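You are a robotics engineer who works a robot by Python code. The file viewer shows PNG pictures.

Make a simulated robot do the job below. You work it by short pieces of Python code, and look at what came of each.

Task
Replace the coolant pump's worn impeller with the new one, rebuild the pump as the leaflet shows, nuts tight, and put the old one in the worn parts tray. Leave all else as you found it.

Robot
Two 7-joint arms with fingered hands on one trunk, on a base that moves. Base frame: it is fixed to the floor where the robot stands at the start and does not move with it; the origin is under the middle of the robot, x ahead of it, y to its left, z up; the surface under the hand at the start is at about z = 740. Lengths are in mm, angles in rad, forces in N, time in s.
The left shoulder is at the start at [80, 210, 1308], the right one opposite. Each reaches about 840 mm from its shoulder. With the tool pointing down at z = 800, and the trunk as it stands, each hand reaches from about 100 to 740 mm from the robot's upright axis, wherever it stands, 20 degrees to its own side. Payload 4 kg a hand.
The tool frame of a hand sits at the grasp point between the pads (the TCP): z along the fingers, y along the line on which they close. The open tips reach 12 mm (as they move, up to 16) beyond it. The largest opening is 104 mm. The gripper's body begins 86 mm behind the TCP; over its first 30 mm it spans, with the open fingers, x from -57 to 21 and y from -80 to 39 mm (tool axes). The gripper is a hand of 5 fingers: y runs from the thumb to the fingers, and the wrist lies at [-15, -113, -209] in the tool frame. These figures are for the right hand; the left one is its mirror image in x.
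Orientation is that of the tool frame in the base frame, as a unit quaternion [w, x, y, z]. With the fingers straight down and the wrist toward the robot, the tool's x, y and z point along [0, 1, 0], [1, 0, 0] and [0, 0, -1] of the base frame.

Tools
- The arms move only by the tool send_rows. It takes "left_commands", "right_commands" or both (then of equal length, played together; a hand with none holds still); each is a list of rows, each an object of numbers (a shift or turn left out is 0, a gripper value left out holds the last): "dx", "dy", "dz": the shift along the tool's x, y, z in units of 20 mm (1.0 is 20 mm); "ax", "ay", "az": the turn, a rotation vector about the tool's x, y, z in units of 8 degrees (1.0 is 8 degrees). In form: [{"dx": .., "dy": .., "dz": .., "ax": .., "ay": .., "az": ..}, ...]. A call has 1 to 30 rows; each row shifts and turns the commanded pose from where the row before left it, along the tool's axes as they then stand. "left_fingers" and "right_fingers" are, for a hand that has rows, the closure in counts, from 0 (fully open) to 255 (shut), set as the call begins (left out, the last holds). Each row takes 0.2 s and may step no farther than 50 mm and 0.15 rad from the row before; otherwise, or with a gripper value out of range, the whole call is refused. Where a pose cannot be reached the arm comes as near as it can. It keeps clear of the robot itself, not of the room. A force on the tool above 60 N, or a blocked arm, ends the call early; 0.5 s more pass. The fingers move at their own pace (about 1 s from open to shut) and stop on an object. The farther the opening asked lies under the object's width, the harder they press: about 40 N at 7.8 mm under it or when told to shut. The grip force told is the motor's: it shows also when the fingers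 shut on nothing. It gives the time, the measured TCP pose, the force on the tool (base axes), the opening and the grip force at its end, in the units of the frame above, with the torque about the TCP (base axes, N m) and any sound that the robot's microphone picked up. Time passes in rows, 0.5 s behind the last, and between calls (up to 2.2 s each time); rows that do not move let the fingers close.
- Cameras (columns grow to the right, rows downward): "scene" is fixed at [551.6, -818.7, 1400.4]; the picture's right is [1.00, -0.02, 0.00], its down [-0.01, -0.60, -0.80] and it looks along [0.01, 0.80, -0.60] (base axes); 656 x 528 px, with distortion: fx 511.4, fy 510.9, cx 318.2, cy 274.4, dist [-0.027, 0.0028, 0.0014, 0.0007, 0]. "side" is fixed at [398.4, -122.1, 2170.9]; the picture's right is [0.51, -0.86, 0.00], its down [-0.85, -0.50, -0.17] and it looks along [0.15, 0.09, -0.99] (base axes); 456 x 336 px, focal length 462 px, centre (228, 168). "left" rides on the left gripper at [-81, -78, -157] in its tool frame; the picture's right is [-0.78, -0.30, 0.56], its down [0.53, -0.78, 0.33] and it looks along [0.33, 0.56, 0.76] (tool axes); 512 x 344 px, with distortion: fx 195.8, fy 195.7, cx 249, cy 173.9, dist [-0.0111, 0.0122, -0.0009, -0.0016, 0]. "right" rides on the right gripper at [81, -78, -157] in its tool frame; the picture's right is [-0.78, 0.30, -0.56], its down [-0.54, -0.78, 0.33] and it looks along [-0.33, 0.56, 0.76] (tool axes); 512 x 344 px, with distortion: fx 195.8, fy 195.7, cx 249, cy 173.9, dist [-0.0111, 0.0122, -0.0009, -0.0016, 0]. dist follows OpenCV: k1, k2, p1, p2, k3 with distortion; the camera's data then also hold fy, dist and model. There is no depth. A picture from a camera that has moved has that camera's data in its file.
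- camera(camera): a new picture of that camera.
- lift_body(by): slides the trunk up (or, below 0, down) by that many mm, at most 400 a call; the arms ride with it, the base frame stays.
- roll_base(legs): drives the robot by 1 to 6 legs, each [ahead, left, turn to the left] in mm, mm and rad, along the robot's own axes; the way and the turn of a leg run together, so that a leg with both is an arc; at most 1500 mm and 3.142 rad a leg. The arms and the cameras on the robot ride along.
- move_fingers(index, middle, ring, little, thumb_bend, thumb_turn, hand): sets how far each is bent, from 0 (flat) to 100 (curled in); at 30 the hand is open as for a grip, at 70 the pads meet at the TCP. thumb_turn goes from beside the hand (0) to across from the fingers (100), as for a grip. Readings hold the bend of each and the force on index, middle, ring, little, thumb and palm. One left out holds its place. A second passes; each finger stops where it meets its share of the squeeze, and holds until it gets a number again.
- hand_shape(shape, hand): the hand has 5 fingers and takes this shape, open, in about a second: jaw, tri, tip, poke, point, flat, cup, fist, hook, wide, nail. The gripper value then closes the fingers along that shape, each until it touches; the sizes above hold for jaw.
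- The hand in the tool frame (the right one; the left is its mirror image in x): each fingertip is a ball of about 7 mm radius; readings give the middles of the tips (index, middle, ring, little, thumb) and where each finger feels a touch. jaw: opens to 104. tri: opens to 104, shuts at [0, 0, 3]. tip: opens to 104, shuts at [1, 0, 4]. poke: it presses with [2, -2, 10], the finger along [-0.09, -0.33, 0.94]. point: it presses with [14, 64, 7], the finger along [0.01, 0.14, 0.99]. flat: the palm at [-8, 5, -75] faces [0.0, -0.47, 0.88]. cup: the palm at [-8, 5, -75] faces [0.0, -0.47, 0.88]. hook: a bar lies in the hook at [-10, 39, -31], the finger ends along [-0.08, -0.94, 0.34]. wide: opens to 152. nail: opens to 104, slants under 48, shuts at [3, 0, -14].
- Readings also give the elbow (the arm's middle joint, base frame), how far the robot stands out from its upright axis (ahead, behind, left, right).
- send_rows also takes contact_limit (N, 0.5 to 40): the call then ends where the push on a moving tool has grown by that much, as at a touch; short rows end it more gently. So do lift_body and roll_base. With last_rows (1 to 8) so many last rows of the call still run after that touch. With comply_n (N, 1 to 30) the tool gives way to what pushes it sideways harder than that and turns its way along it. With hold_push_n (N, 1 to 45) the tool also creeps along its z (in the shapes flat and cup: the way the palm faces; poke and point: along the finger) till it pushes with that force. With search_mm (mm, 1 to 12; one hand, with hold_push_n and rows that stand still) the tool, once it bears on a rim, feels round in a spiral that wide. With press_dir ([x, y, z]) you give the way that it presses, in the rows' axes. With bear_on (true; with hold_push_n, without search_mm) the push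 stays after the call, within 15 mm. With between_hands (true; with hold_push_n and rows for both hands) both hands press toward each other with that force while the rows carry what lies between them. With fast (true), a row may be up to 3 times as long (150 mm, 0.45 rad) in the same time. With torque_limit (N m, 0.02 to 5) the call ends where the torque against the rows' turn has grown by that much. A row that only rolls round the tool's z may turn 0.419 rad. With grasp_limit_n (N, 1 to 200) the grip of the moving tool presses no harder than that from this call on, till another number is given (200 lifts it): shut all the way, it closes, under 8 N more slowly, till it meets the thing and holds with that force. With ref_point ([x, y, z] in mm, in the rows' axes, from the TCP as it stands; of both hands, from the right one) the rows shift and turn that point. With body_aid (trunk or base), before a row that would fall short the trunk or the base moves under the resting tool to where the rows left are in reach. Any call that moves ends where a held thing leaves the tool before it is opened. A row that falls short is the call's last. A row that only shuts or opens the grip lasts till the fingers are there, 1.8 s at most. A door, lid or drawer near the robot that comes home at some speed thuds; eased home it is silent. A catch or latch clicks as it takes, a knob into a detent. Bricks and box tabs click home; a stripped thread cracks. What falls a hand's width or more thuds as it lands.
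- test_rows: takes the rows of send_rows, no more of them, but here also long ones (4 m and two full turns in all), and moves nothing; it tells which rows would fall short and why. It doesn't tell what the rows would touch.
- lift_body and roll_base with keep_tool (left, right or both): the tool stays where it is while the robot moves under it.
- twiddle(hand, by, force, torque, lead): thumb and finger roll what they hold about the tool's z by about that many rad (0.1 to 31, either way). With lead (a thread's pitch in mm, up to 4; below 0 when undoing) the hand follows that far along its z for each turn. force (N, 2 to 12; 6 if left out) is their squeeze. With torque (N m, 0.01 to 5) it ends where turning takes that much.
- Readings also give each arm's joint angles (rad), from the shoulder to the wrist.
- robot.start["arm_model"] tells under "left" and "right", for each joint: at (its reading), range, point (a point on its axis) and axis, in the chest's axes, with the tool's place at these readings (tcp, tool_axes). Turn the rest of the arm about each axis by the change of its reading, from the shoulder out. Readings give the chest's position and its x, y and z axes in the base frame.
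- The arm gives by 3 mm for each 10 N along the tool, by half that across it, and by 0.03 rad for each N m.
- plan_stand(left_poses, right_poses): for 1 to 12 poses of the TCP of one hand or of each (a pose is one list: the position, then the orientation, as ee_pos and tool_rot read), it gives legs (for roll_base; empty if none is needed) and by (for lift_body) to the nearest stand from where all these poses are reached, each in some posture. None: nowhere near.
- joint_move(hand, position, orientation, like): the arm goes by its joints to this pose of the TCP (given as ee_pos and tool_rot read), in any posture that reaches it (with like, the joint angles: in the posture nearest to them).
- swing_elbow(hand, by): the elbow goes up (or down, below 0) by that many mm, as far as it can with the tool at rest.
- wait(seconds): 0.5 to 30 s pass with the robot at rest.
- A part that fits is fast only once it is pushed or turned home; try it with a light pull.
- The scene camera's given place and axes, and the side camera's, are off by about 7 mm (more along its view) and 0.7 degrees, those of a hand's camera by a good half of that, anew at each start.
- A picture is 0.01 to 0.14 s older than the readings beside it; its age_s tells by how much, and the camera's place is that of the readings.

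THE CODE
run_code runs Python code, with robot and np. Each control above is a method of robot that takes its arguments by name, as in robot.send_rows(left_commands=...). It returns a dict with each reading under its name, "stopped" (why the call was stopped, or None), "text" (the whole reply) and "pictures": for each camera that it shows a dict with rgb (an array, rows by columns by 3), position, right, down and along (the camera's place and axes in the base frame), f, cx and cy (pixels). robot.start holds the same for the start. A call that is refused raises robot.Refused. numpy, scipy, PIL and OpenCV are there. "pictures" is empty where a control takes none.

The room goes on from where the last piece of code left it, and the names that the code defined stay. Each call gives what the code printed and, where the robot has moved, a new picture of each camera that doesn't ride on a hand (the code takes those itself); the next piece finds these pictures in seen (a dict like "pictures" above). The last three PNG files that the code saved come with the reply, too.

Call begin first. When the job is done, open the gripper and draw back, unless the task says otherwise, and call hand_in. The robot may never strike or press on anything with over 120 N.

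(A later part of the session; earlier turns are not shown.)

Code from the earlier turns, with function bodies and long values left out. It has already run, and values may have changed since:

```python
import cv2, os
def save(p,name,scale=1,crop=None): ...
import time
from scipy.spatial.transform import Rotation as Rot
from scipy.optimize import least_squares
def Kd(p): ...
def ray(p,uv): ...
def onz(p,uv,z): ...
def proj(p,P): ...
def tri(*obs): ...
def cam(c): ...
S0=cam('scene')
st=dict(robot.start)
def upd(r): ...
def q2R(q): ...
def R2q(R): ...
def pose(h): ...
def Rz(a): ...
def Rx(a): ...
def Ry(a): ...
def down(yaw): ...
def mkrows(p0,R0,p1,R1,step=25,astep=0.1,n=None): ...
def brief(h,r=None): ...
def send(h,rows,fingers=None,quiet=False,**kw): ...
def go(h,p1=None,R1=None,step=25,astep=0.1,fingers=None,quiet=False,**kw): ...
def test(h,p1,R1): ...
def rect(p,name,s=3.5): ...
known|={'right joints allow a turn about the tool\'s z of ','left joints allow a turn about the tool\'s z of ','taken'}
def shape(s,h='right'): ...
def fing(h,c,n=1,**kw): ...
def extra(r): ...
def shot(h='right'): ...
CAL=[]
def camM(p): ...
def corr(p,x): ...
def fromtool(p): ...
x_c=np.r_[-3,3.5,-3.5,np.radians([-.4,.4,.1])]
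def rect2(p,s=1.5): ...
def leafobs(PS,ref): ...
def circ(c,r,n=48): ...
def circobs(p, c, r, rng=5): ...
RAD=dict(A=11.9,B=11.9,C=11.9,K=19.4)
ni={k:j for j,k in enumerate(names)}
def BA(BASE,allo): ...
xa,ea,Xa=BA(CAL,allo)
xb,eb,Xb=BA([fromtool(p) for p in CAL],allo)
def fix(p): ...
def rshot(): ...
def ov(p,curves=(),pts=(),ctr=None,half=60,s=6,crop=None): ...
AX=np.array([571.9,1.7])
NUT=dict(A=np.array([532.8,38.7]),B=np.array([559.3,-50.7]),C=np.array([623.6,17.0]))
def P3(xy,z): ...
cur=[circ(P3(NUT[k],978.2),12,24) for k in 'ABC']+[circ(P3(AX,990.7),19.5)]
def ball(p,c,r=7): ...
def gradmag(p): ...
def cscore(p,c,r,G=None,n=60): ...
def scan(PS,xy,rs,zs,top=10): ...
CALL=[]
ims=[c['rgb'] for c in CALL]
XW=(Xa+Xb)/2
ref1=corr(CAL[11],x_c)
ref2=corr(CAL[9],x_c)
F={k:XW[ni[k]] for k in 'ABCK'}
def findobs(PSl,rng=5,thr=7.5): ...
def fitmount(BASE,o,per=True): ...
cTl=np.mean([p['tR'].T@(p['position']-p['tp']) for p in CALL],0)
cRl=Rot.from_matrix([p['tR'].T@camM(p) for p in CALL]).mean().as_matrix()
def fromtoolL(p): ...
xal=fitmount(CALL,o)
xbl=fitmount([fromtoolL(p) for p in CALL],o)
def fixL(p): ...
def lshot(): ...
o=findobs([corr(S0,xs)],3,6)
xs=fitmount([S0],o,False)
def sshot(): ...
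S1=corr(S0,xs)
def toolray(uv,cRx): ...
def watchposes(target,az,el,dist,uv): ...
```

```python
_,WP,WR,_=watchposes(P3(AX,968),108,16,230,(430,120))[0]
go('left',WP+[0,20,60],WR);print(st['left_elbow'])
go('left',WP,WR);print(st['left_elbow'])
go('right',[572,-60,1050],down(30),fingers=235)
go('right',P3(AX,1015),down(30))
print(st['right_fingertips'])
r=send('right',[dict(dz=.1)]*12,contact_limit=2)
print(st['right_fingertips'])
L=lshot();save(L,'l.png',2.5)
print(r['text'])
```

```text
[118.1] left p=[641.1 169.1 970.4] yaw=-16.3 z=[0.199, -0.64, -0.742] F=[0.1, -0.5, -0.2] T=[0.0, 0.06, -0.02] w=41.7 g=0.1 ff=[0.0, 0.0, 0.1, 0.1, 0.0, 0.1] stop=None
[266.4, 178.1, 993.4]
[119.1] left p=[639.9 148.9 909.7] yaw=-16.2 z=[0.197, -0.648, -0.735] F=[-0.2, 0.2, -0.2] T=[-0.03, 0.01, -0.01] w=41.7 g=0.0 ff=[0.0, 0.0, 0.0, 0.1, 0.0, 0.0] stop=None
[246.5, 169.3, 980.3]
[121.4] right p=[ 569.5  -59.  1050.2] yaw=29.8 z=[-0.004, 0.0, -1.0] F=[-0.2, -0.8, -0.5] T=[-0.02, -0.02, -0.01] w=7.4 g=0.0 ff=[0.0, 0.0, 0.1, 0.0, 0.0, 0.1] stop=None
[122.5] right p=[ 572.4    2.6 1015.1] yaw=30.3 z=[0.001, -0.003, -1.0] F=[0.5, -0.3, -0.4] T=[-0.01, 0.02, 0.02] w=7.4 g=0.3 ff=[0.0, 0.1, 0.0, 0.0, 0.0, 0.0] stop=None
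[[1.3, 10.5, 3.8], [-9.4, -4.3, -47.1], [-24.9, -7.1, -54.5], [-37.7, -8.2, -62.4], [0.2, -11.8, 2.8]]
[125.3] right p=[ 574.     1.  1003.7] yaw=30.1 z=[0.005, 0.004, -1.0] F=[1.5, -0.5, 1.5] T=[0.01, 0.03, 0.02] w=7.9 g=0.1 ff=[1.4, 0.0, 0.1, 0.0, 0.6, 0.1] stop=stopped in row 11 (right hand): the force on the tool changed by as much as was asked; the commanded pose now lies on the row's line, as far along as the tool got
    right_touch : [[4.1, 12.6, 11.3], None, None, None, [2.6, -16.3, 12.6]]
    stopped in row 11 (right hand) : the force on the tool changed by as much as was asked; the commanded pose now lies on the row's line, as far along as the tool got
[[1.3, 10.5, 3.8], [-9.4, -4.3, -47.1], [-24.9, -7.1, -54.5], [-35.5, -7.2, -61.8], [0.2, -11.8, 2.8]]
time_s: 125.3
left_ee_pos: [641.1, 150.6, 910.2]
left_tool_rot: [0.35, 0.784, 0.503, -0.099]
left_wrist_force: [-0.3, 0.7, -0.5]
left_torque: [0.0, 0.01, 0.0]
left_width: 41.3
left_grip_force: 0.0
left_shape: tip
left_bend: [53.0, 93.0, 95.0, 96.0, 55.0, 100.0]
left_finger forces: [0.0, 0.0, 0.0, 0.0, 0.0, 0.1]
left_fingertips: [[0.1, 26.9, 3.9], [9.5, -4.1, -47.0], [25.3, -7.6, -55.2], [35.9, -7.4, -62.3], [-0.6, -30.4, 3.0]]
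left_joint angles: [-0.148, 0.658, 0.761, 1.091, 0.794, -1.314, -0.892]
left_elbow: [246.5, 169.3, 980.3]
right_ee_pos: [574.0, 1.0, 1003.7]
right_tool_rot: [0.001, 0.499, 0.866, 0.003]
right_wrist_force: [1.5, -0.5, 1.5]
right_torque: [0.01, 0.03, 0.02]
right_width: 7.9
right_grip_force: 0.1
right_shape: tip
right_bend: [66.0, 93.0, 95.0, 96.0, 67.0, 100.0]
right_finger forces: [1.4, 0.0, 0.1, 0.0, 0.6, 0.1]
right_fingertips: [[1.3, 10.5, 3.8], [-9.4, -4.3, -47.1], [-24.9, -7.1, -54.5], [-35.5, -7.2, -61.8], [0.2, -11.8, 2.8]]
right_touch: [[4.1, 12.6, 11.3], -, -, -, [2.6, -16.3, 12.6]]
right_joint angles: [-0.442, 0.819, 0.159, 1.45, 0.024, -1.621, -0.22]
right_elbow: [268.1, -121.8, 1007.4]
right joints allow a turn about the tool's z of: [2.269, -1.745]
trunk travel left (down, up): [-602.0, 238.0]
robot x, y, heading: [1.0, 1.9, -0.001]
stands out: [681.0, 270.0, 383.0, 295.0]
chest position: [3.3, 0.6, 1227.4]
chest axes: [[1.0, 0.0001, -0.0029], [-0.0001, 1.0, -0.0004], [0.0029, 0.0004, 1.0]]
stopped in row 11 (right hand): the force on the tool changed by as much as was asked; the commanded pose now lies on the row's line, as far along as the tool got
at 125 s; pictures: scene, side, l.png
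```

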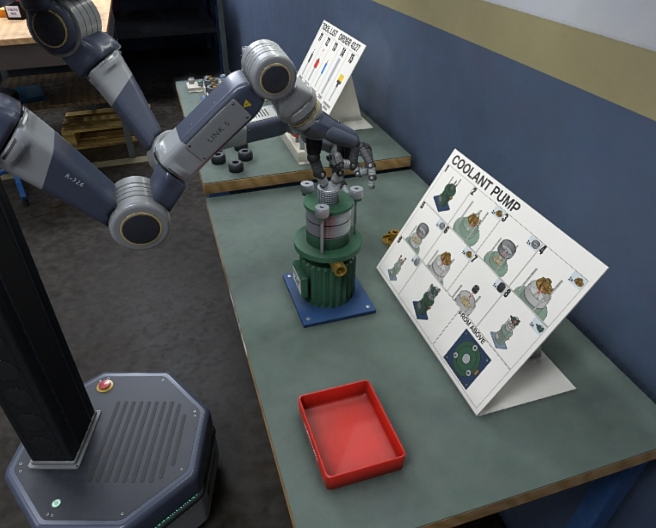

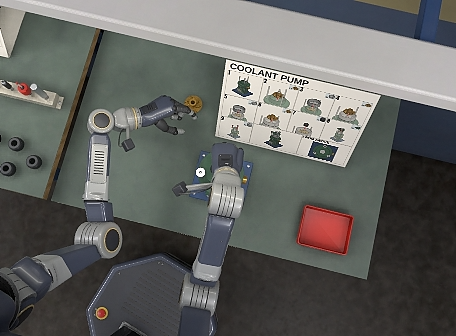

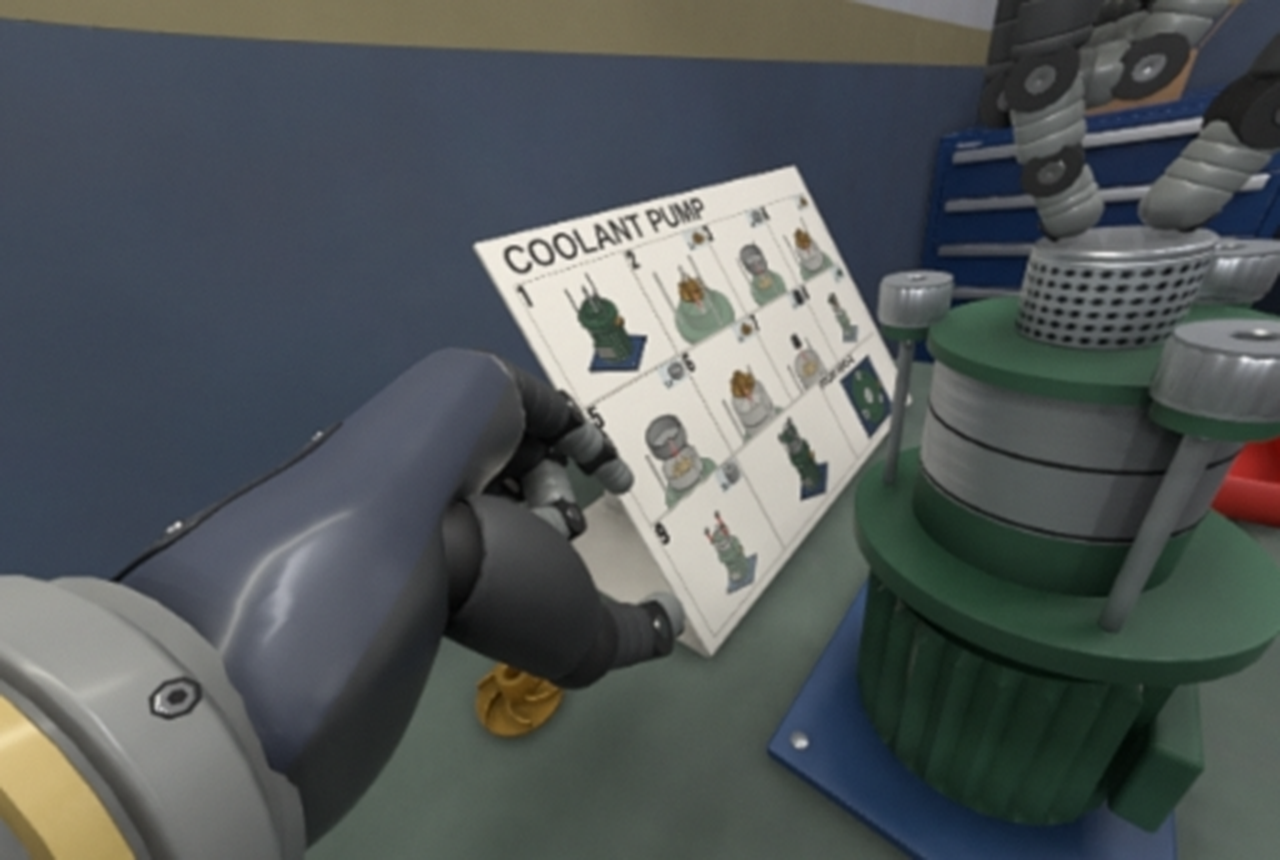

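```python
known|={'right_touch','left_touch'}
EST={h:pose(h) for h in('left','right')}
def blend(h,pc,Rc,g):
    pm,Rm=pose(h)
    rv=Rot.from_matrix(Rc.T@Rm).as_rotvec()
    if np.linalg.norm(pm-pc)>4 or np.linalg.norm(rv)>0.02: g=1
    EST[h]=(pc+g*(pm-pc),Rc@Rot.from_rotvec(rv*g).as_matrix())
def sync(h): EST[h]=pose(h)
def extra(r):
    for k in r:
        if k not in known and 'mean force' not in k and 'joints allow' not in k and not k.startswith('stopped in'): print('   ',k,':',r[k])
def brief(h,r=None):
    p,R=pose(h)
    yaw=np.degrees(np.arctan2(R[1,1],R[0,1]))
    ff=st[h+'_finger forces']
    print(f"[{st['time_s']}] {h[0]} p={p} yaw={yaw:.1f} tilt={R[:2,2].round(3).tolist()} F={st[h+'_wrist_force']} T={st[h+'_torque']} w={st[h+'_width']} g={st[h+'_grip_force']} ff={ff[0],ff[1],ff[4]}"+(f" STOP={st['stopped'][:90]}" if st['stopped'] else ''))
def upd(r):
    for k in [k for k in st if k.endswith('_touch') or 'mean force' in k]: st.pop(k)
    for k,v in r.items():
        if k!='pictures': st[k]=v
    return r
def mv(h,p1=None,R1=None,step=25,astep=0.1,fingers=None,quiet=False,gain=.35,still=0,**kw):
    p0,R0=EST[h]
    p1=p0 if p1 is None else np.array(p1,float); R1=R0 if R1 is None else R1
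    rows=mkrows(p0,R0,p1,R1,step,astep)+[{}]*still
    while rows:
        r=send(h,rows[:30],fingers,quiet=quiet or len(rows)>30,**kw); rows=rows[30:]
        if r['stopped']: break
    short=any('out of reach' in k for k in r)
    if r['stopped'] or short or 'hold_push_n' in kw or 'comply_n' in kw: sync(h)
    else: blend(h,p1,R1,gain)
    return r
def rel(h,d,**kw): return mv(h,EST[h][0]+np.array(d,float),**kw)
def tips(h='right'):
    p,R=EST[h];t=np.array(st[h+'_fingertips']);print('   tips',t[0],t[4],'touch',st.get(h+'_touch'),'meanF',st.get(h+'_mean force '))
def look(ctr,curves=(),name='a.png',half=55,s=5,which='rls'):
    global LAST
    LAST={}
    ims=[]
    for w in which:
        p={'r':rshot,'l':lshot,'s':sshot}[w]();LAST[w]=p
        hh={'r':half,'l':half,'s':half//2}[w]
        ims.append(cv2.resize(ov(p,curves,ctr=ctr,half=hh,s=s*half/hh),(2*half*s,2*half*s)))
    save(np.hstack(ims),name)
sync('right');rel('right',[0,0,20],fingers=150)
_,WP,WR,_=watchposes(P3(AX,968),106,17,245,(405,125))[0];print(WP)
mv('left',WP,WR,fingers=235)
mv('right',P3(NUT['B'],1020),down(-5))
mv('right',P3(NUT['B'],995),down(-5))
mv('right',P3(NUT['B'],974),step=4,contact_limit=3)
tips()
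look(P3(NUT['B'],972),[circ(P3(NUT['B'],978),12,24)])
```

```text
[126.0] r p=[ 571.7    0.4 1022.2] yaw=30.2 tilt=[0.002, 0.003] F=[-0.3, -0.7, 0.8] T=[-0.01, -0.02, -0.03] w=42.0 g=0.1 ff=(0.0, 0.0, 0.1)
[627.49 150.66 908.86]
[126.9] l p=[625.5 150.1 909. ] yaw=-18.8 tilt=[0.089, -0.683] F=[0.1, 0.0, -0.2] T=[-0.01, -0.03, 0.05] w=9.8 g=0.0 ff=(0.0, 0.0, 0.0)
[128.8] r p=[ 559.5  -49.3 1018.2] yaw=-4.9 tilt=[-0.0, -0.003] F=[0.2, 0.7, 0.3] T=[-0.03, -0.02, -0.02] w=43.7 g=0.0 ff=(0.0, 0.0, 0.1)
[129.4] r p=[559.1 -50.7 995.6] yaw=-4.9 tilt=[-0.002, -0.004] F=[-0.2, 0.1, 0.0] T=[0.01, -0.03, 0.02] w=43.7 g=0.1 ff=(0.0, 0.0, 0.1)
[131.0] r p=[559.3 -51.  973.8] yaw=-4.9 tilt=[-0.002, -0.004] F=[-0.5, 0.4, 0.5] T=[0.0, -0.01, 0.0] w=43.7 g=0.2 ff=(0.0, 0.0, 0.1)
   tips [-0.3 28.9  3.7] [ -0.8 -30.3   3.3] touch None meanF None
at 131 s; pictures: scene, side, a.png
```

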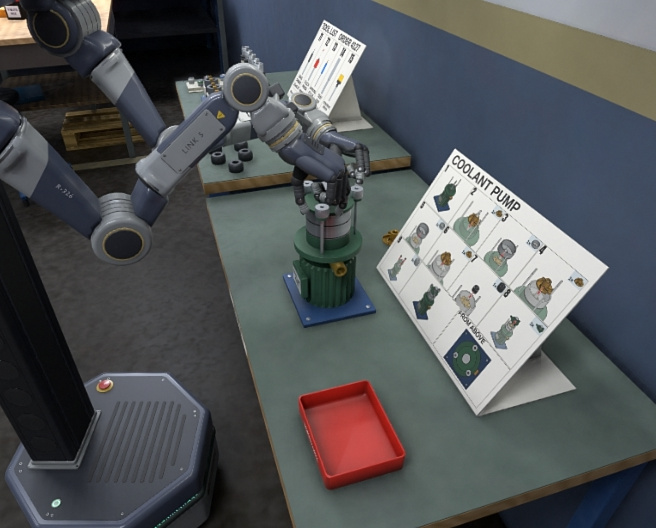

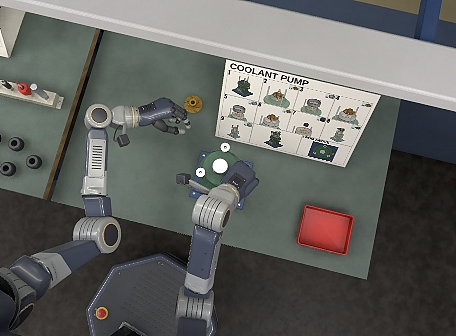

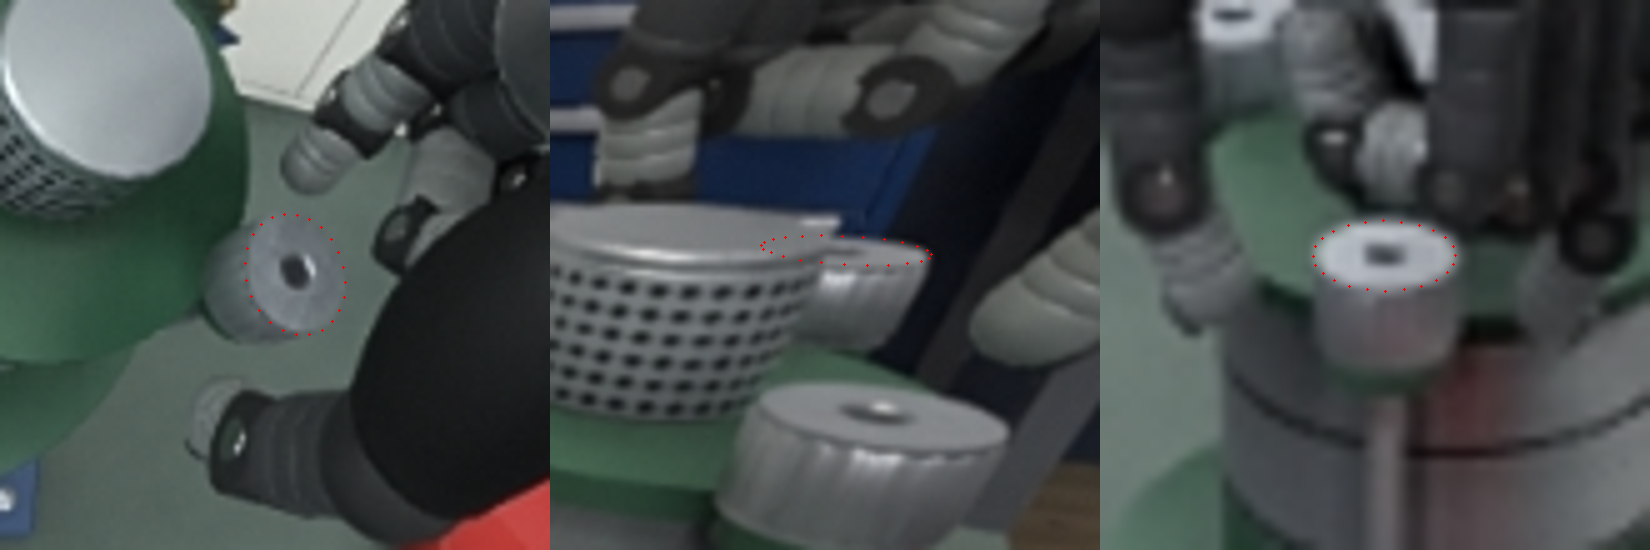

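```python
r=send('right',[{}]*6,fingers=255,grasp_limit_n=25);tips()
def turn(h,deg,n=1,dz=0,**kw):
    # deg>0: clockwise seen from above (tool z down)
    r=send(h,[dict(az=deg/8/n,dz=dz/20/n)]*n,**kw)
    p,R=EST[h]
    if r['stopped'] or 'hold_push_n' in kw: sync(h)
    else: EST[h]=(p+R[:,2]*dz,R@Rz(deg))
    return r
for i in range(7):
    turn('right',-3);tips()
look(P3(NUT['B'],972),[circ(P3(NUT['B'],978),12,24)])
```

```text
[133.9] r p=[559.7 -51.  974.1] yaw=-4.9 tilt=[-0.0, -0.003] F=[2.1, -2.0, 0.1] T=[-0.01, -0.06, -0.03] w=14.7 g=25.0 ff=(24.4, 0.1, 22.3)
   tips [ 0.4 14.   4.3] [  0.1 -16.4   2.8] touch [[-0.2, 11.1, 3.6], None, None, None, [0.1, -11.3, 2.5]] meanF None
[134.4] r p=[559.5 -51.  974.1] yaw=-2.4 tilt=[0.003, -0.006] F=[2.7, -1.4, 0.6] T=[0.0, -0.05, 0.01] w=14.6 g=24.5 ff=(24.6, 0.1, 22.0)
   tips [ 0.4 14.   4.3] [ -0.1 -16.5   2.5] touch [[0.2, 11.9, 3.9], None, None, None, [-0.3, -11.2, 2.3]] meanF None
[135.0] r p=[559.7 -51.  974.2] yaw=1.0 tilt=[0.004, -0.007] F=[0.5, -1.0, -0.8] T=[-0.02, -0.01, -0.02] w=14.6 g=25.2 ff=(23.9, 0.0, 22.7)
   tips [ 0.4 14.   4.3] [  1.  -16.1   2.8] touch [[-0.9, 10.3, 3.8], None, None, None, [-0.2, -11.6, 3.8]] meanF None
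[135.4] r p=[559.6 -51.  974.2] yaw=3.7 tilt=[0.006, -0.005] F=[2.2, -1.7, -0.8] T=[0.02, -0.05, -0.05] w=14.5 g=25.6 ff=(24.2, 0.0, 22.4)
   tips [ 0.4 14.   4.3] [  1.  -16.1   2.8] touch [[-0.2, 10.7, 3.6], None, None, None, [-0.2, -10.7, 3.1]] meanF None
[135.8] r p=[559.6 -50.9 974.2] yaw=6.6 tilt=[-0.005, -0.009] F=[2.4, -1.8, 0.3] T=[0.01, -0.08, -0.04] w=14.5 g=24.4 ff=(24.4, 0.1, 22.0)
   tips [ 0.4 14.   4.3] [  1.  -16.1   2.8] touch [[-0.4, 11.2, 4.0], None, None, None, [-0.7, -10.9, 1.5]] meanF None
[136.2] r p=[559.6 -50.9 974.2] yaw=9.7 tilt=[-0.002, -0.006] F=[2.9, -1.3, -1.0] T=[0.0, -0.07, -0.05] w=14.5 g=25.5 ff=(24.5, 0.1, 21.9)
   tips [ 0.4 14.   4.3] [  1.  -16.1   2.8] touch [[-0.1, 10.4, 3.6], None, None, None, [0.5, -11.1, 1.2]] meanF None
[136.6] r p=[559.5 -50.9 974.2] yaw=12.7 tilt=[0.002, -0.004] F=[2.2, -0.9, -0.8] T=[0.0, -0.03, -0.04] w=14.5 g=24.9 ff=(24.6, 0.1, 22.0)
   tips [ 0.4 14.   4.3] [  1.  -16.1   2.8] touch [[-0.1, 11.0, 5.2], None, None, None, [-0.3, -11.3, 1.9]] meanF None
[137.0] r p=[559.5 -50.9 974.2] yaw=15.8 tilt=[-0.0, -0.007] F=[2.7, -0.2, 0.5] T=[0.03, -0.03, -0.02] w=14.5 g=24.5 ff=(24.4, 0.1, 22.1)
   tips [ 0.4 14.   4.3] [  1.  -16.1   2.8] touch [[0.0, 10.3, 4.1], None, None, None, [0.9, -11.2, 1.6]] meanF None
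at 137 s; pictures: scene, side, a.png
```

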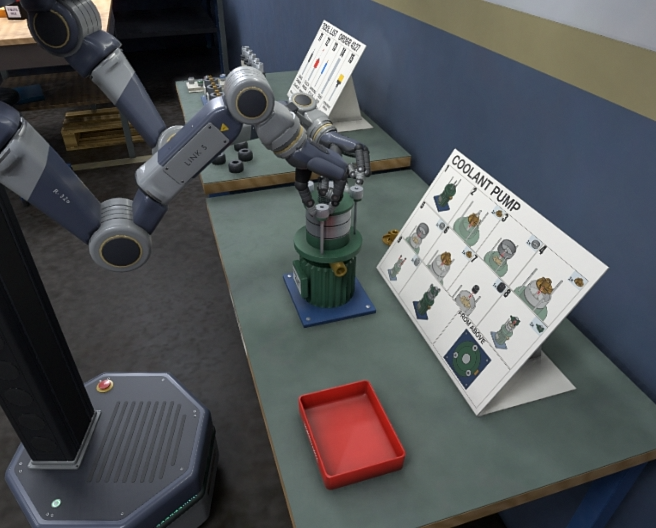

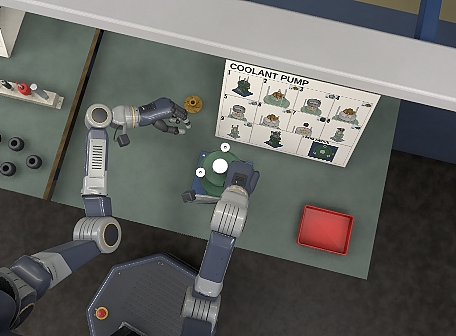

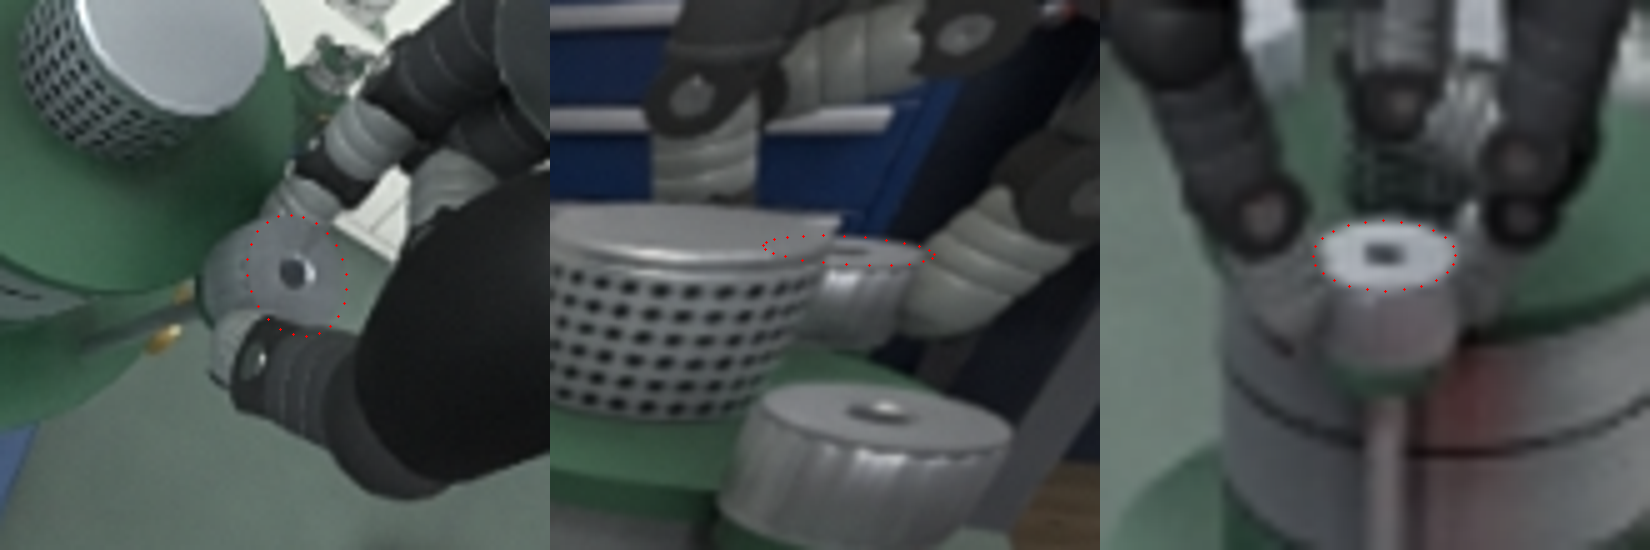

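```python
send('right',[{}]*2,fingers=170)
mv('right',P3(NUT['B'],974),down(-10))
def tw(h='right',**kw):
    r=upd(robot.twiddle(hand=h,**kw));sync(h);brief(h);extra(r);tips(h);return r
r=tw(by=-6.28,lead=-1,force=8)
look(P3(NUT['B'],972),[circ(P3(NUT['B'],978),12,24)])
```

```text
[138.4] r p=[558.6 -51.1 974.9] yaw=15.7 tilt=[0.001, -0.006] F=[-0.2, -0.7, -0.6] T=[-0.01, 0.0, 0.01] w=36.3 g=0.0 ff=(0.1, 0.1, 0.0)
[139.8] r p=[559.1 -51.  975.4] yaw=-10.1 tilt=[0.0, 0.0] F=[0.2, -0.1, 0.0] T=[0.04, 0.01, 0.03] w=36.3 g=0.0 ff=(0.0, 0.1, 0.0)
[177.4] r p=[560.2 -51.1 977.5] yaw=-9.7 tilt=[0.003, 0.003] F=[0.3, -0.3, -0.2] T=[0.03, 0.0, 0.01] w=24.0 g=0.1 ff=(0.1, 0.0, 0.0)
    fingers rolled : -6.283
    strokes : 4
   tips [ 0.4 21.5  5.1] [  0.  -21.3   2.5] touch None meanF None
at 177 s; pictures: scene, side, a.png
```

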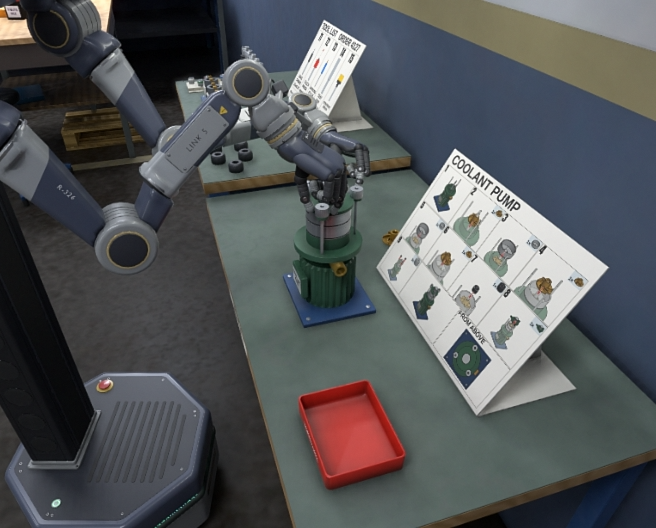

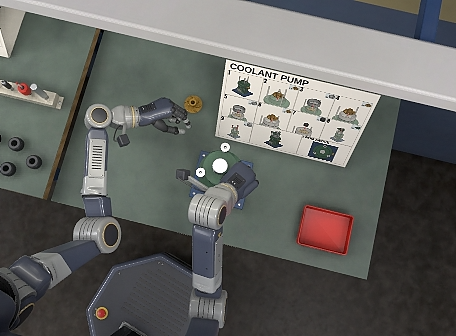

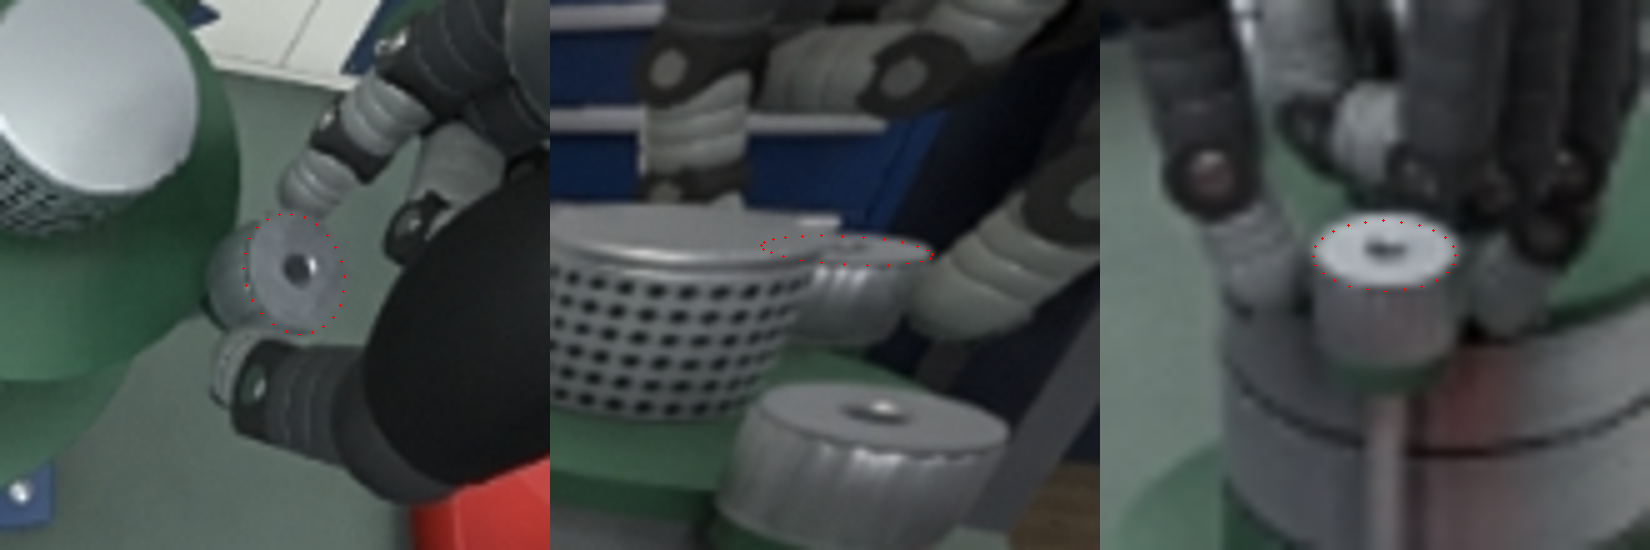

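```python
def nutz(p,k,zs=np.arange(974,1000,.2)):
    G=gradmag(p);best=(0,0)
    for z in zs:
        sc=max(cscore(p,P3(NUT[k]+[dx,dy],z),11.9,G) for dx,dy in[(0,0)])
        if sc>best[0]:best=(sc,z)
    return round(best[1],1),round(best[0],1)
print(nutz(S1,'B'),nutz(LAST['s'],'B'),nutz(LAST['l'],'B'))
r=tw(by=-18.85,lead=-1,force=8)
look(P3(NUT['B'],972),[circ(P3(NUT['B'],978),12,24)])
print(nutz(LAST['s'],'B'),nutz(LAST['l'],'B'),nutz(LAST['r'],'B'))
```

```text
(np.float64(978.2), np.float64(8.5)) (np.float64(979.2), np.float64(9.3)) (np.float64(978.4), np.float64(4.4))
[242.7] r p=[559.1 -50.  981.2] yaw=130.5 tilt=[-0.012, 0.015] F=[0.1, -0.3, 0.5] T=[0.03, 0.0, -0.03] w=22.3 g=0.1 ff=(0.0, 0.1, 0.1)
    fingers rolled : -15.01
    strokes : 6
   tips [-0.6 18.9  3.9] [  0.2 -20.    3.1] touch None meanF None
(np.float64(981.8), np.float64(5.0)) (np.float64(974.2), np.float64(3.8)) (np.float64(981.6), np.float64(5.0))
at 243 s; pictures: scene, side, a.png
```

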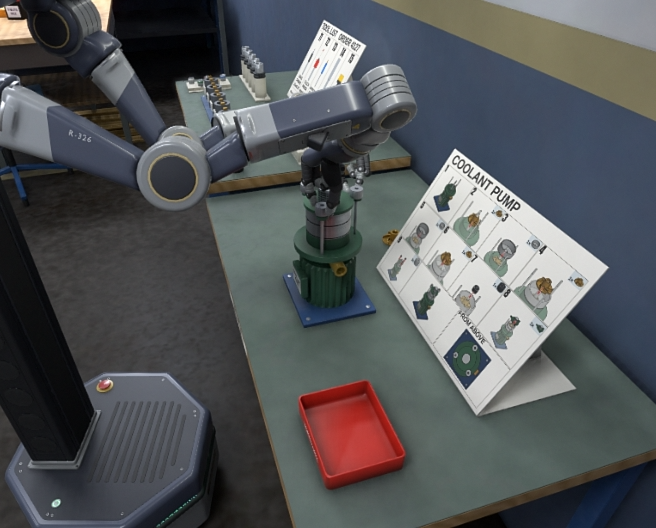

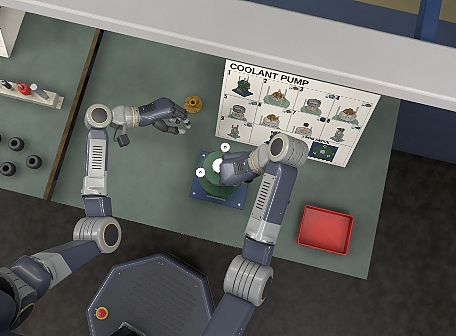

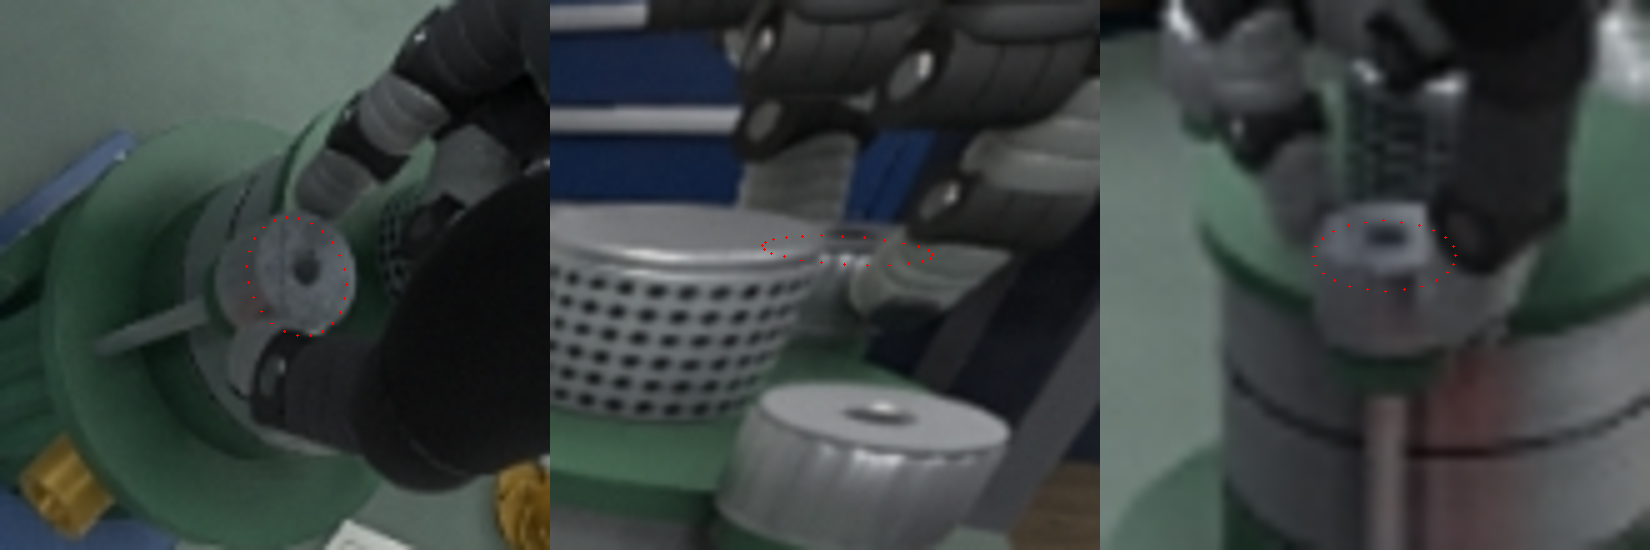

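```python
print(r['text']); save(LAST['l'],'l.png',2); save(LAST['r'],'r.png',2)
```

```text
time_s: 242.7
left_ee_pos: [625.6, 149.8, 909.0]
left_tool_rot: [0.338, 0.791, 0.487, -0.151]
left_wrist_force: [-0.5, 0.1, 0.6]
left_mean force: [0.01, 0.13, -0.14]
left_torque: [0.01, 0.0, 0.0]
left_width: 7.7
left_grip_force: 0.2
left_shape: tip
left_bend: [66.0, 93.0, 95.0, 96.0, 67.0, 100.0]
left_finger forces: [0.0, 0.0, 0.0, 0.1, 0.0, 0.0]
left_fingertips: [[-1.0, 10.4, 3.4], [9.4, -4.3, -46.9], [25.8, -6.4, -55.4], [36.6, -7.1, -62.2], [0.7, -11.9, 2.8]]
left_joint angles: [-0.098, 0.691, 0.74, 1.047, 0.768, -1.424, -0.843]
left_elbow: [255.0, 179.0, 984.2]
right_ee_pos: [559.1, -50.0, 981.2]
right_tool_rot: [-0.003, -0.346, 0.938, 0.009]
right_wrist_force: [0.1, -0.3, 0.5]
right_mean force: [0.28, -0.15, -0.27]
right_torque: [0.03, 0.0, -0.03]
right_width: 22.3
right_grip_force: 0.1
right_shape: tip
right_bend: [60.0, 94.0, 96.0, 96.0, 62.0, 100.0]
right_finger forces: [0.0, 0.1, 0.0, 0.0, 0.1, 0.0]
right_fingertips: [[-0.6, 18.9, 3.9], [-9.4, -4.7, -48.6], [-25.0, -7.6, -56.9], [-35.2, -7.7, -61.7], [0.2, -20.0, 3.1]]
right_joint angles: [-0.061, 1.255, -0.305, 0.531, 0.942, -2.016, -1.852]
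right_elbow: [360.4, -200.4, 1116.5]
trunk travel left (down, up): [-601.0, 239.0]
robot x, y, heading: [1.0, 1.9, -0.001]
stands out: [701.0, 270.0, 395.0, 278.0]
chest position: [3.2, -0.6, 1226.3]
chest axes: [[1.0, 0.0, -0.0034], [0.0, 1.0, -0.0003], [0.0034, 0.0003, 1.0]]
fingers rolled: -15.01
strokes: 6
at 243 s; pictures: l.png, r.png
```

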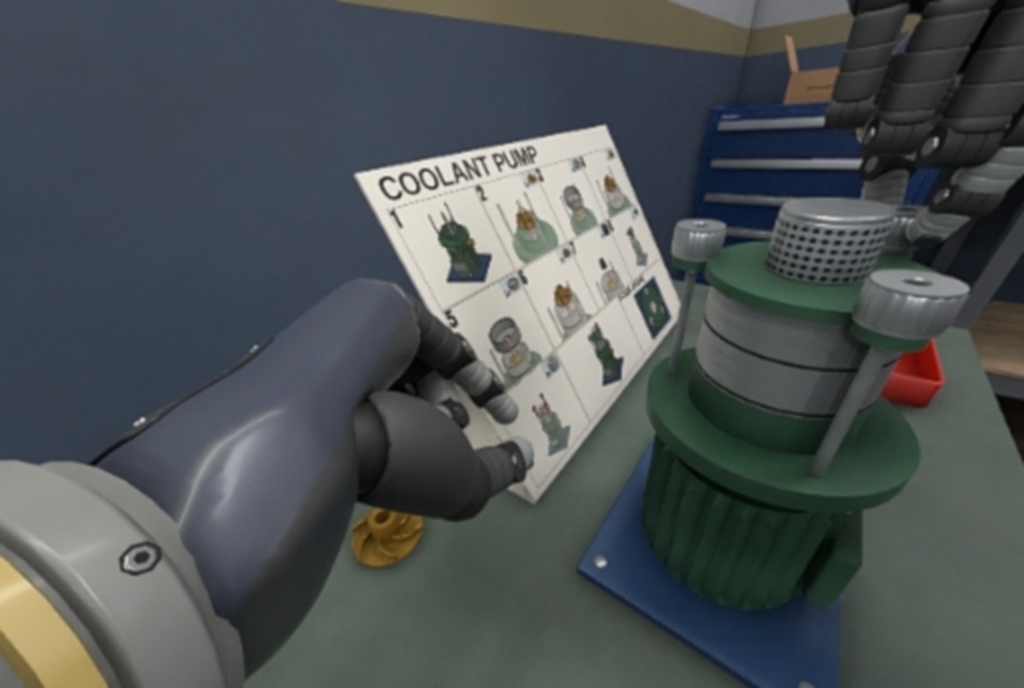

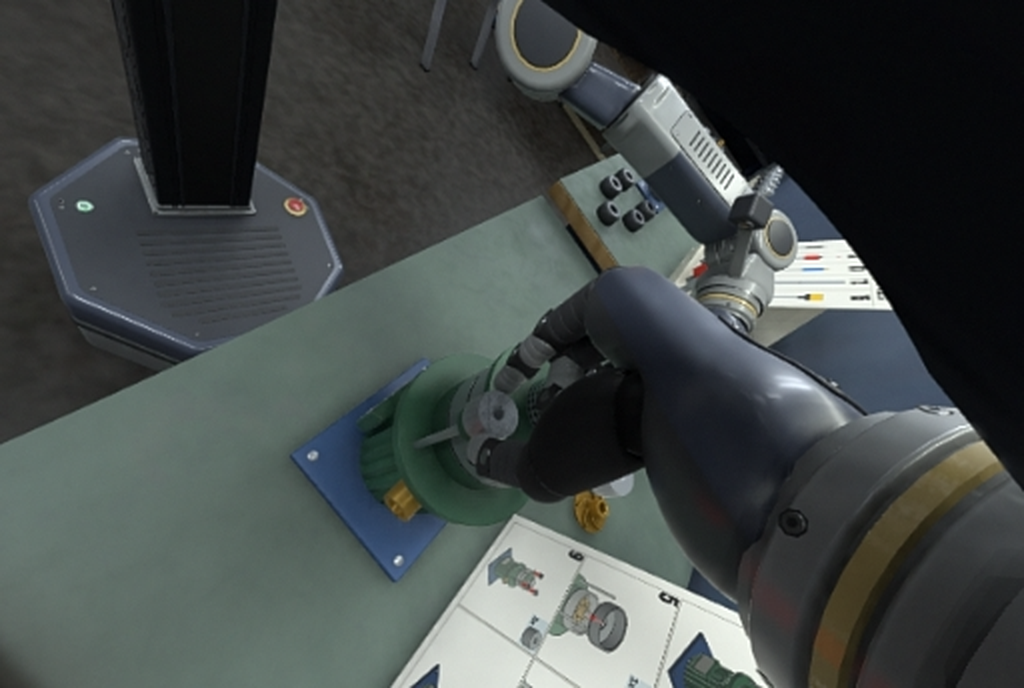

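```python
t0=time.time();ts=st['time_s']
send('right',[{}]*2,fingers=188)
rel('right',[0,0,35],step=8)
mv('right',P3(NUT['B'],1018),down(-60),astep=.14,fingers=178)
mv('right',P3(NUT['B'],1000),down(-60))
mv('right',P3(NUT['B'],978),step=4,contact_limit=3)
def mF(h='right'):
    for k in st:
        if k.startswith(h+'_mean force'): return np.array(st[k])
    return np.array(st[h+'_wrist_force'])
def rows_turn(deg,dz=0,n=None):
    n=n or int(np.ceil(abs(deg)/20));return [dict(az=deg/8/n,dz=dz/20/n)]*n
def undo_stroke(deg=96,pitch=1.,grip=12,opn=182,pull=2.0,h='right'):
    up=pitch*deg/360
    r=send(h,[{}]*5,fingers=255,grasp_limit_n=grip,quiet=True)
    f0=mF(h);g0=st[h+'_grip_force'];tp=np.array(st[h+'_fingertips'])
    r=send(h,rows_turn(-deg,-up)+[{}]*2,quiet=True)
    f1=mF(h);T=st[h+'_torque'][2];s1=r['stopped']
    r=send(h,[dict(dz=-pull/20)]+[{}]*3,quiet=True)
    f2=mF(h)
    p,R=EST[h];EST[h]=(p+[0,0,up+pull],R@Rz(-deg))
    print(f"z={st[h+'_ee_pos'][2]} g={g0} w={st[h+'_width']} y={tp[0,1]},{tp[4,1]} F0={f0} F1={f1} Tz={T} Fpull={f2}",s1 or '',r['stopped'] or '')
    if s1 or r['stopped']: sync(h);return 'stop'
    if f2[2]>-1.3: return 'free'
    send(h,[dict(dz=pull/20)],quiet=True)
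    r=send(h,[{}]*3+rows_turn(deg),fingers=opn,quiet=True)
    EST[h]=(p+[0,0,up],R)
    if r['stopped']: print(r['stopped']);sync(h);return 'stop'
    return 'on'
for i in range(4):
    s=undo_stroke()
    if s!='on':break
print(s,time.time()-t0,st['time_s']-ts);brief('right')
look(P3(NUT['B'],975),[circ(P3(NUT['B'],978),12,24)])
print(nutz(LAST['s'],'B'),nutz(LAST['r'],'B'))
```

```text
[243.5] r p=[559.1 -50.  981.1] yaw=130.5 tilt=[-0.012, 0.015] F=[1.0, -0.5, 0.5] T=[0.01, 0.01, 0.02] w=25.0 g=0.0 ff=(0.1, 0.0, 0.0)
[245.1] r p=[ 559.3  -50.  1016.5] yaw=130.5 tilt=[-0.012, 0.015] F=[0.2, 1.0, 0.4] T=[0.0, 0.0, 0.0] w=25.0 g=0.0 ff=(0.0, 0.0, 0.0)
[248.0] r p=[ 558.4  -51.4 1015.9] yaw=150.8 tilt=[-0.011, 0.015] F=[0.3, 0.3, -0.3] T=[-0.03, -0.01, -0.01] w=28.4 g=0.1 ff=(0.1, 0.0, 0.0)
    right hand out of reach, approached as far as the arm can : row 3 (row 3: joint 6 at its end (1 is at the shoulder); short by 0.0 mm and 0.052 rad)
[248.7] r p=[ 558.2  -52.4 1016.8] yaw=152.3 tilt=[-0.007, 0.012] F=[-0.9, -0.2, 0.6] T=[0.04, 0.0, 0.02] w=28.4 g=0.0 ff=(0.1, 0.0, 0.0)
    right hand out of reach, approached as far as the arm can : row 1 (row 1: joint 6 at its end (1 is at the shoulder); short by 1.0 mm and 0.07 rad)
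[251.1] r p=[561.  -49.1 978. ] yaw=152.3 tilt=[-0.009, 0.011] F=[-0.4, 0.1, -0.2] T=[0.03, -0.02, 0.02] w=28.4 g=0.1 ff=(0.0, 0.0, 0.0)
    right hand out of reach, approached as far as the arm can : row 1 (row 1: joint 4, 6 at its end (1 is at the shoulder); short by 3.0 mm and 0.262 rad)
z=976.9 g=12.2 w=16.2 y=15.5,-15.6 F0=[0.79 0.79 0.06] F1=[4.3 1.5 0.1] Tz=-0.05 Fpull=[ 4.44  2.63 -3.26]  
z=978.0 g=12.0 w=15.0 y=14.6,-14.2 F0=[-0.37  1.45  0.33] F1=[-3.29 -6.42  0.13] Tz=-0.04 Fpull=[-4.2  -6.72 -2.19]  
z=978.5 g=10.5 w=16.0 y=15.9,-14.0 F0=[-0.82  0.02  0.52] F1=[-1.92 -8.12  0.16] Tz=-0.02 Fpull=[-3.08 -6.84 -3.11]  
z=980.5 g=11.7 w=17.5 y=13.8,-17.2 F0=[0.77 0.39 0.19] F1=[-1.8  -3.88  0.34] Tz=0.02 Fpull=[-2.24 -2.25 -0.96]  
free 59.2242386341095 42.0
[284.7] r p=[559.3 -50.3 980.5] yaw=156.2 tilt=[0.002, 0.016] F=[-1.5, -2.3, -0.8] T=[-0.02, 0.04, 0.0] w=17.5 g=11.7 ff=(12.0, 0.1, 11.1)
(np.float64(984.2), np.float64(4.3)) (np.float64(984.8), np.float64(6.5))
at 285 s; pictures: scene, side, a.png
```

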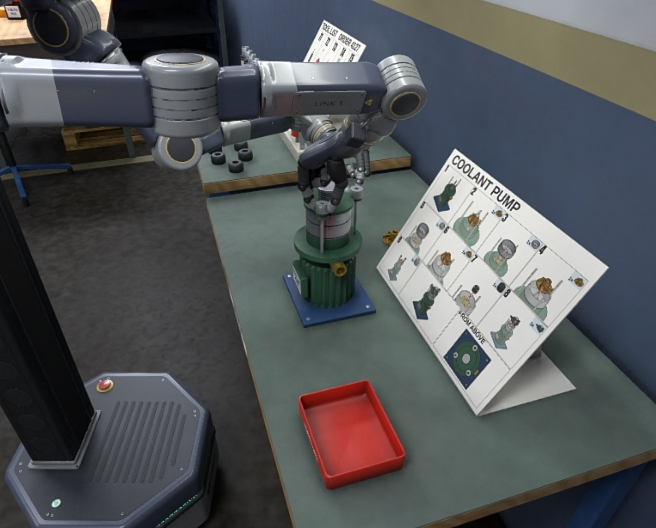

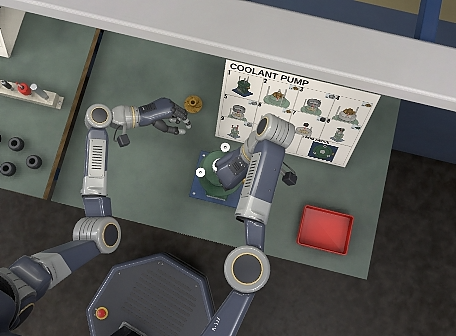

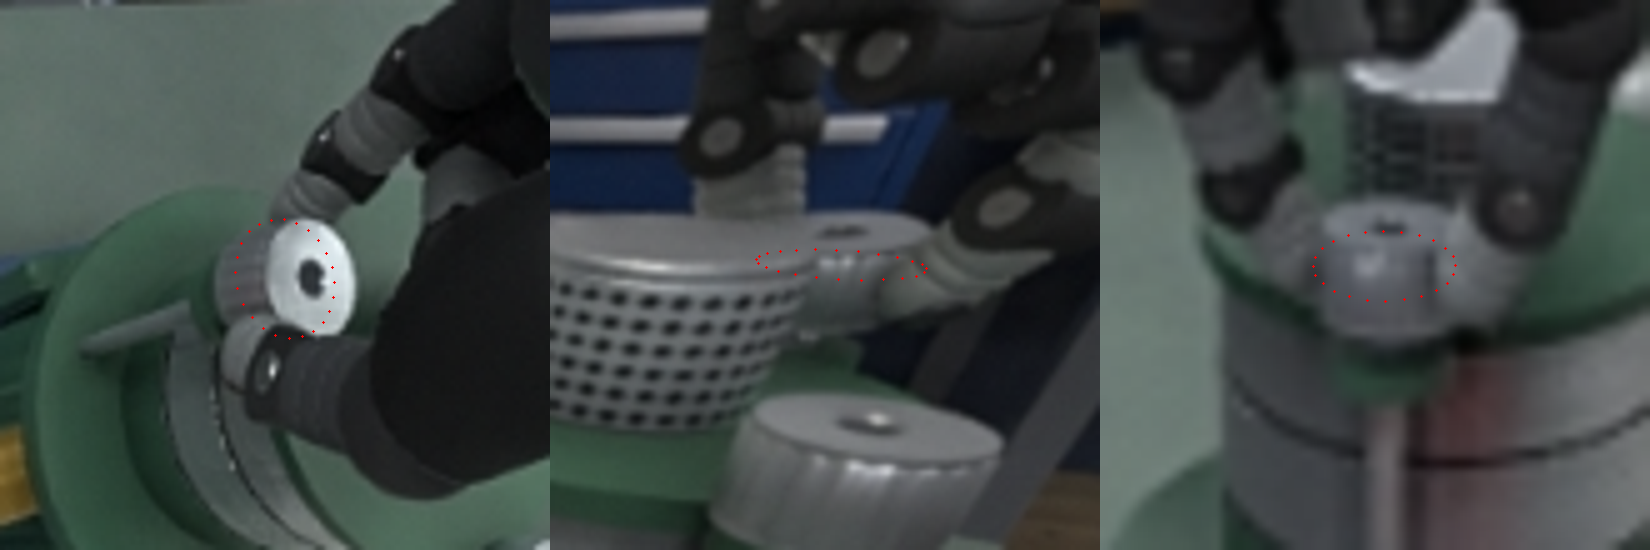

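```python
sync('right')
for i in range(4):
    rel('right',[0,0,2],still=3,gain=0);print('  ',mF())
    if mF()[2]<-4:break
look(P3(NUT['B'],980),[circ(P3(NUT['B'],978),12,24)])
print(nutz(LAST['s'],'B'),nutz(LAST['r'],'B'))
```

```text
[285.7] r p=[556.5 -49.5 982.5] yaw=156.2 tilt=[0.001, 0.013] F=[-1.6, -2.1, -0.7] T=[-0.01, 0.04, 0.0] w=17.0 g=12.1 ff=(11.5, 0.0, 11.1)
   [-1.66 -1.95 -0.41]
[286.9] r p=[558.4 -48.9 985.5] yaw=156.2 tilt=[0.005, 0.015] F=[0.3, 0.6, -0.2] T=[-0.03, 0.0, -0.02] w=17.0 g=12.3 ff=(11.5, 0.0, 11.4)
   [0.36 0.31 1.72]
[288.3] r p=[559.4 -48.2 987.8] yaw=156.1 tilt=[0.007, 0.014] F=[-0.2, 0.3, -0.1] T=[-0.02, 0.01, 0.0] w=15.5 g=12.8 ff=(10.5, 0.1, 10.4)
   [ 0.02 -0.09 -0.49]
[290.2] r p=[558.8 -49.9 989.1] yaw=156.2 tilt=[-0.0, 0.012] F=[0.5, 0.2, -0.6] T=[-0.03, 0.01, 0.03] w=15.5 g=11.8 ff=(10.9, 0.0, 10.9)
   [ 0.23  0.06 -0.63]
(np.float64(993.4), np.float64(5.1)) (np.float64(993.2), np.float64(5.8))
at 290 s; pictures: scene, side, a.png
```

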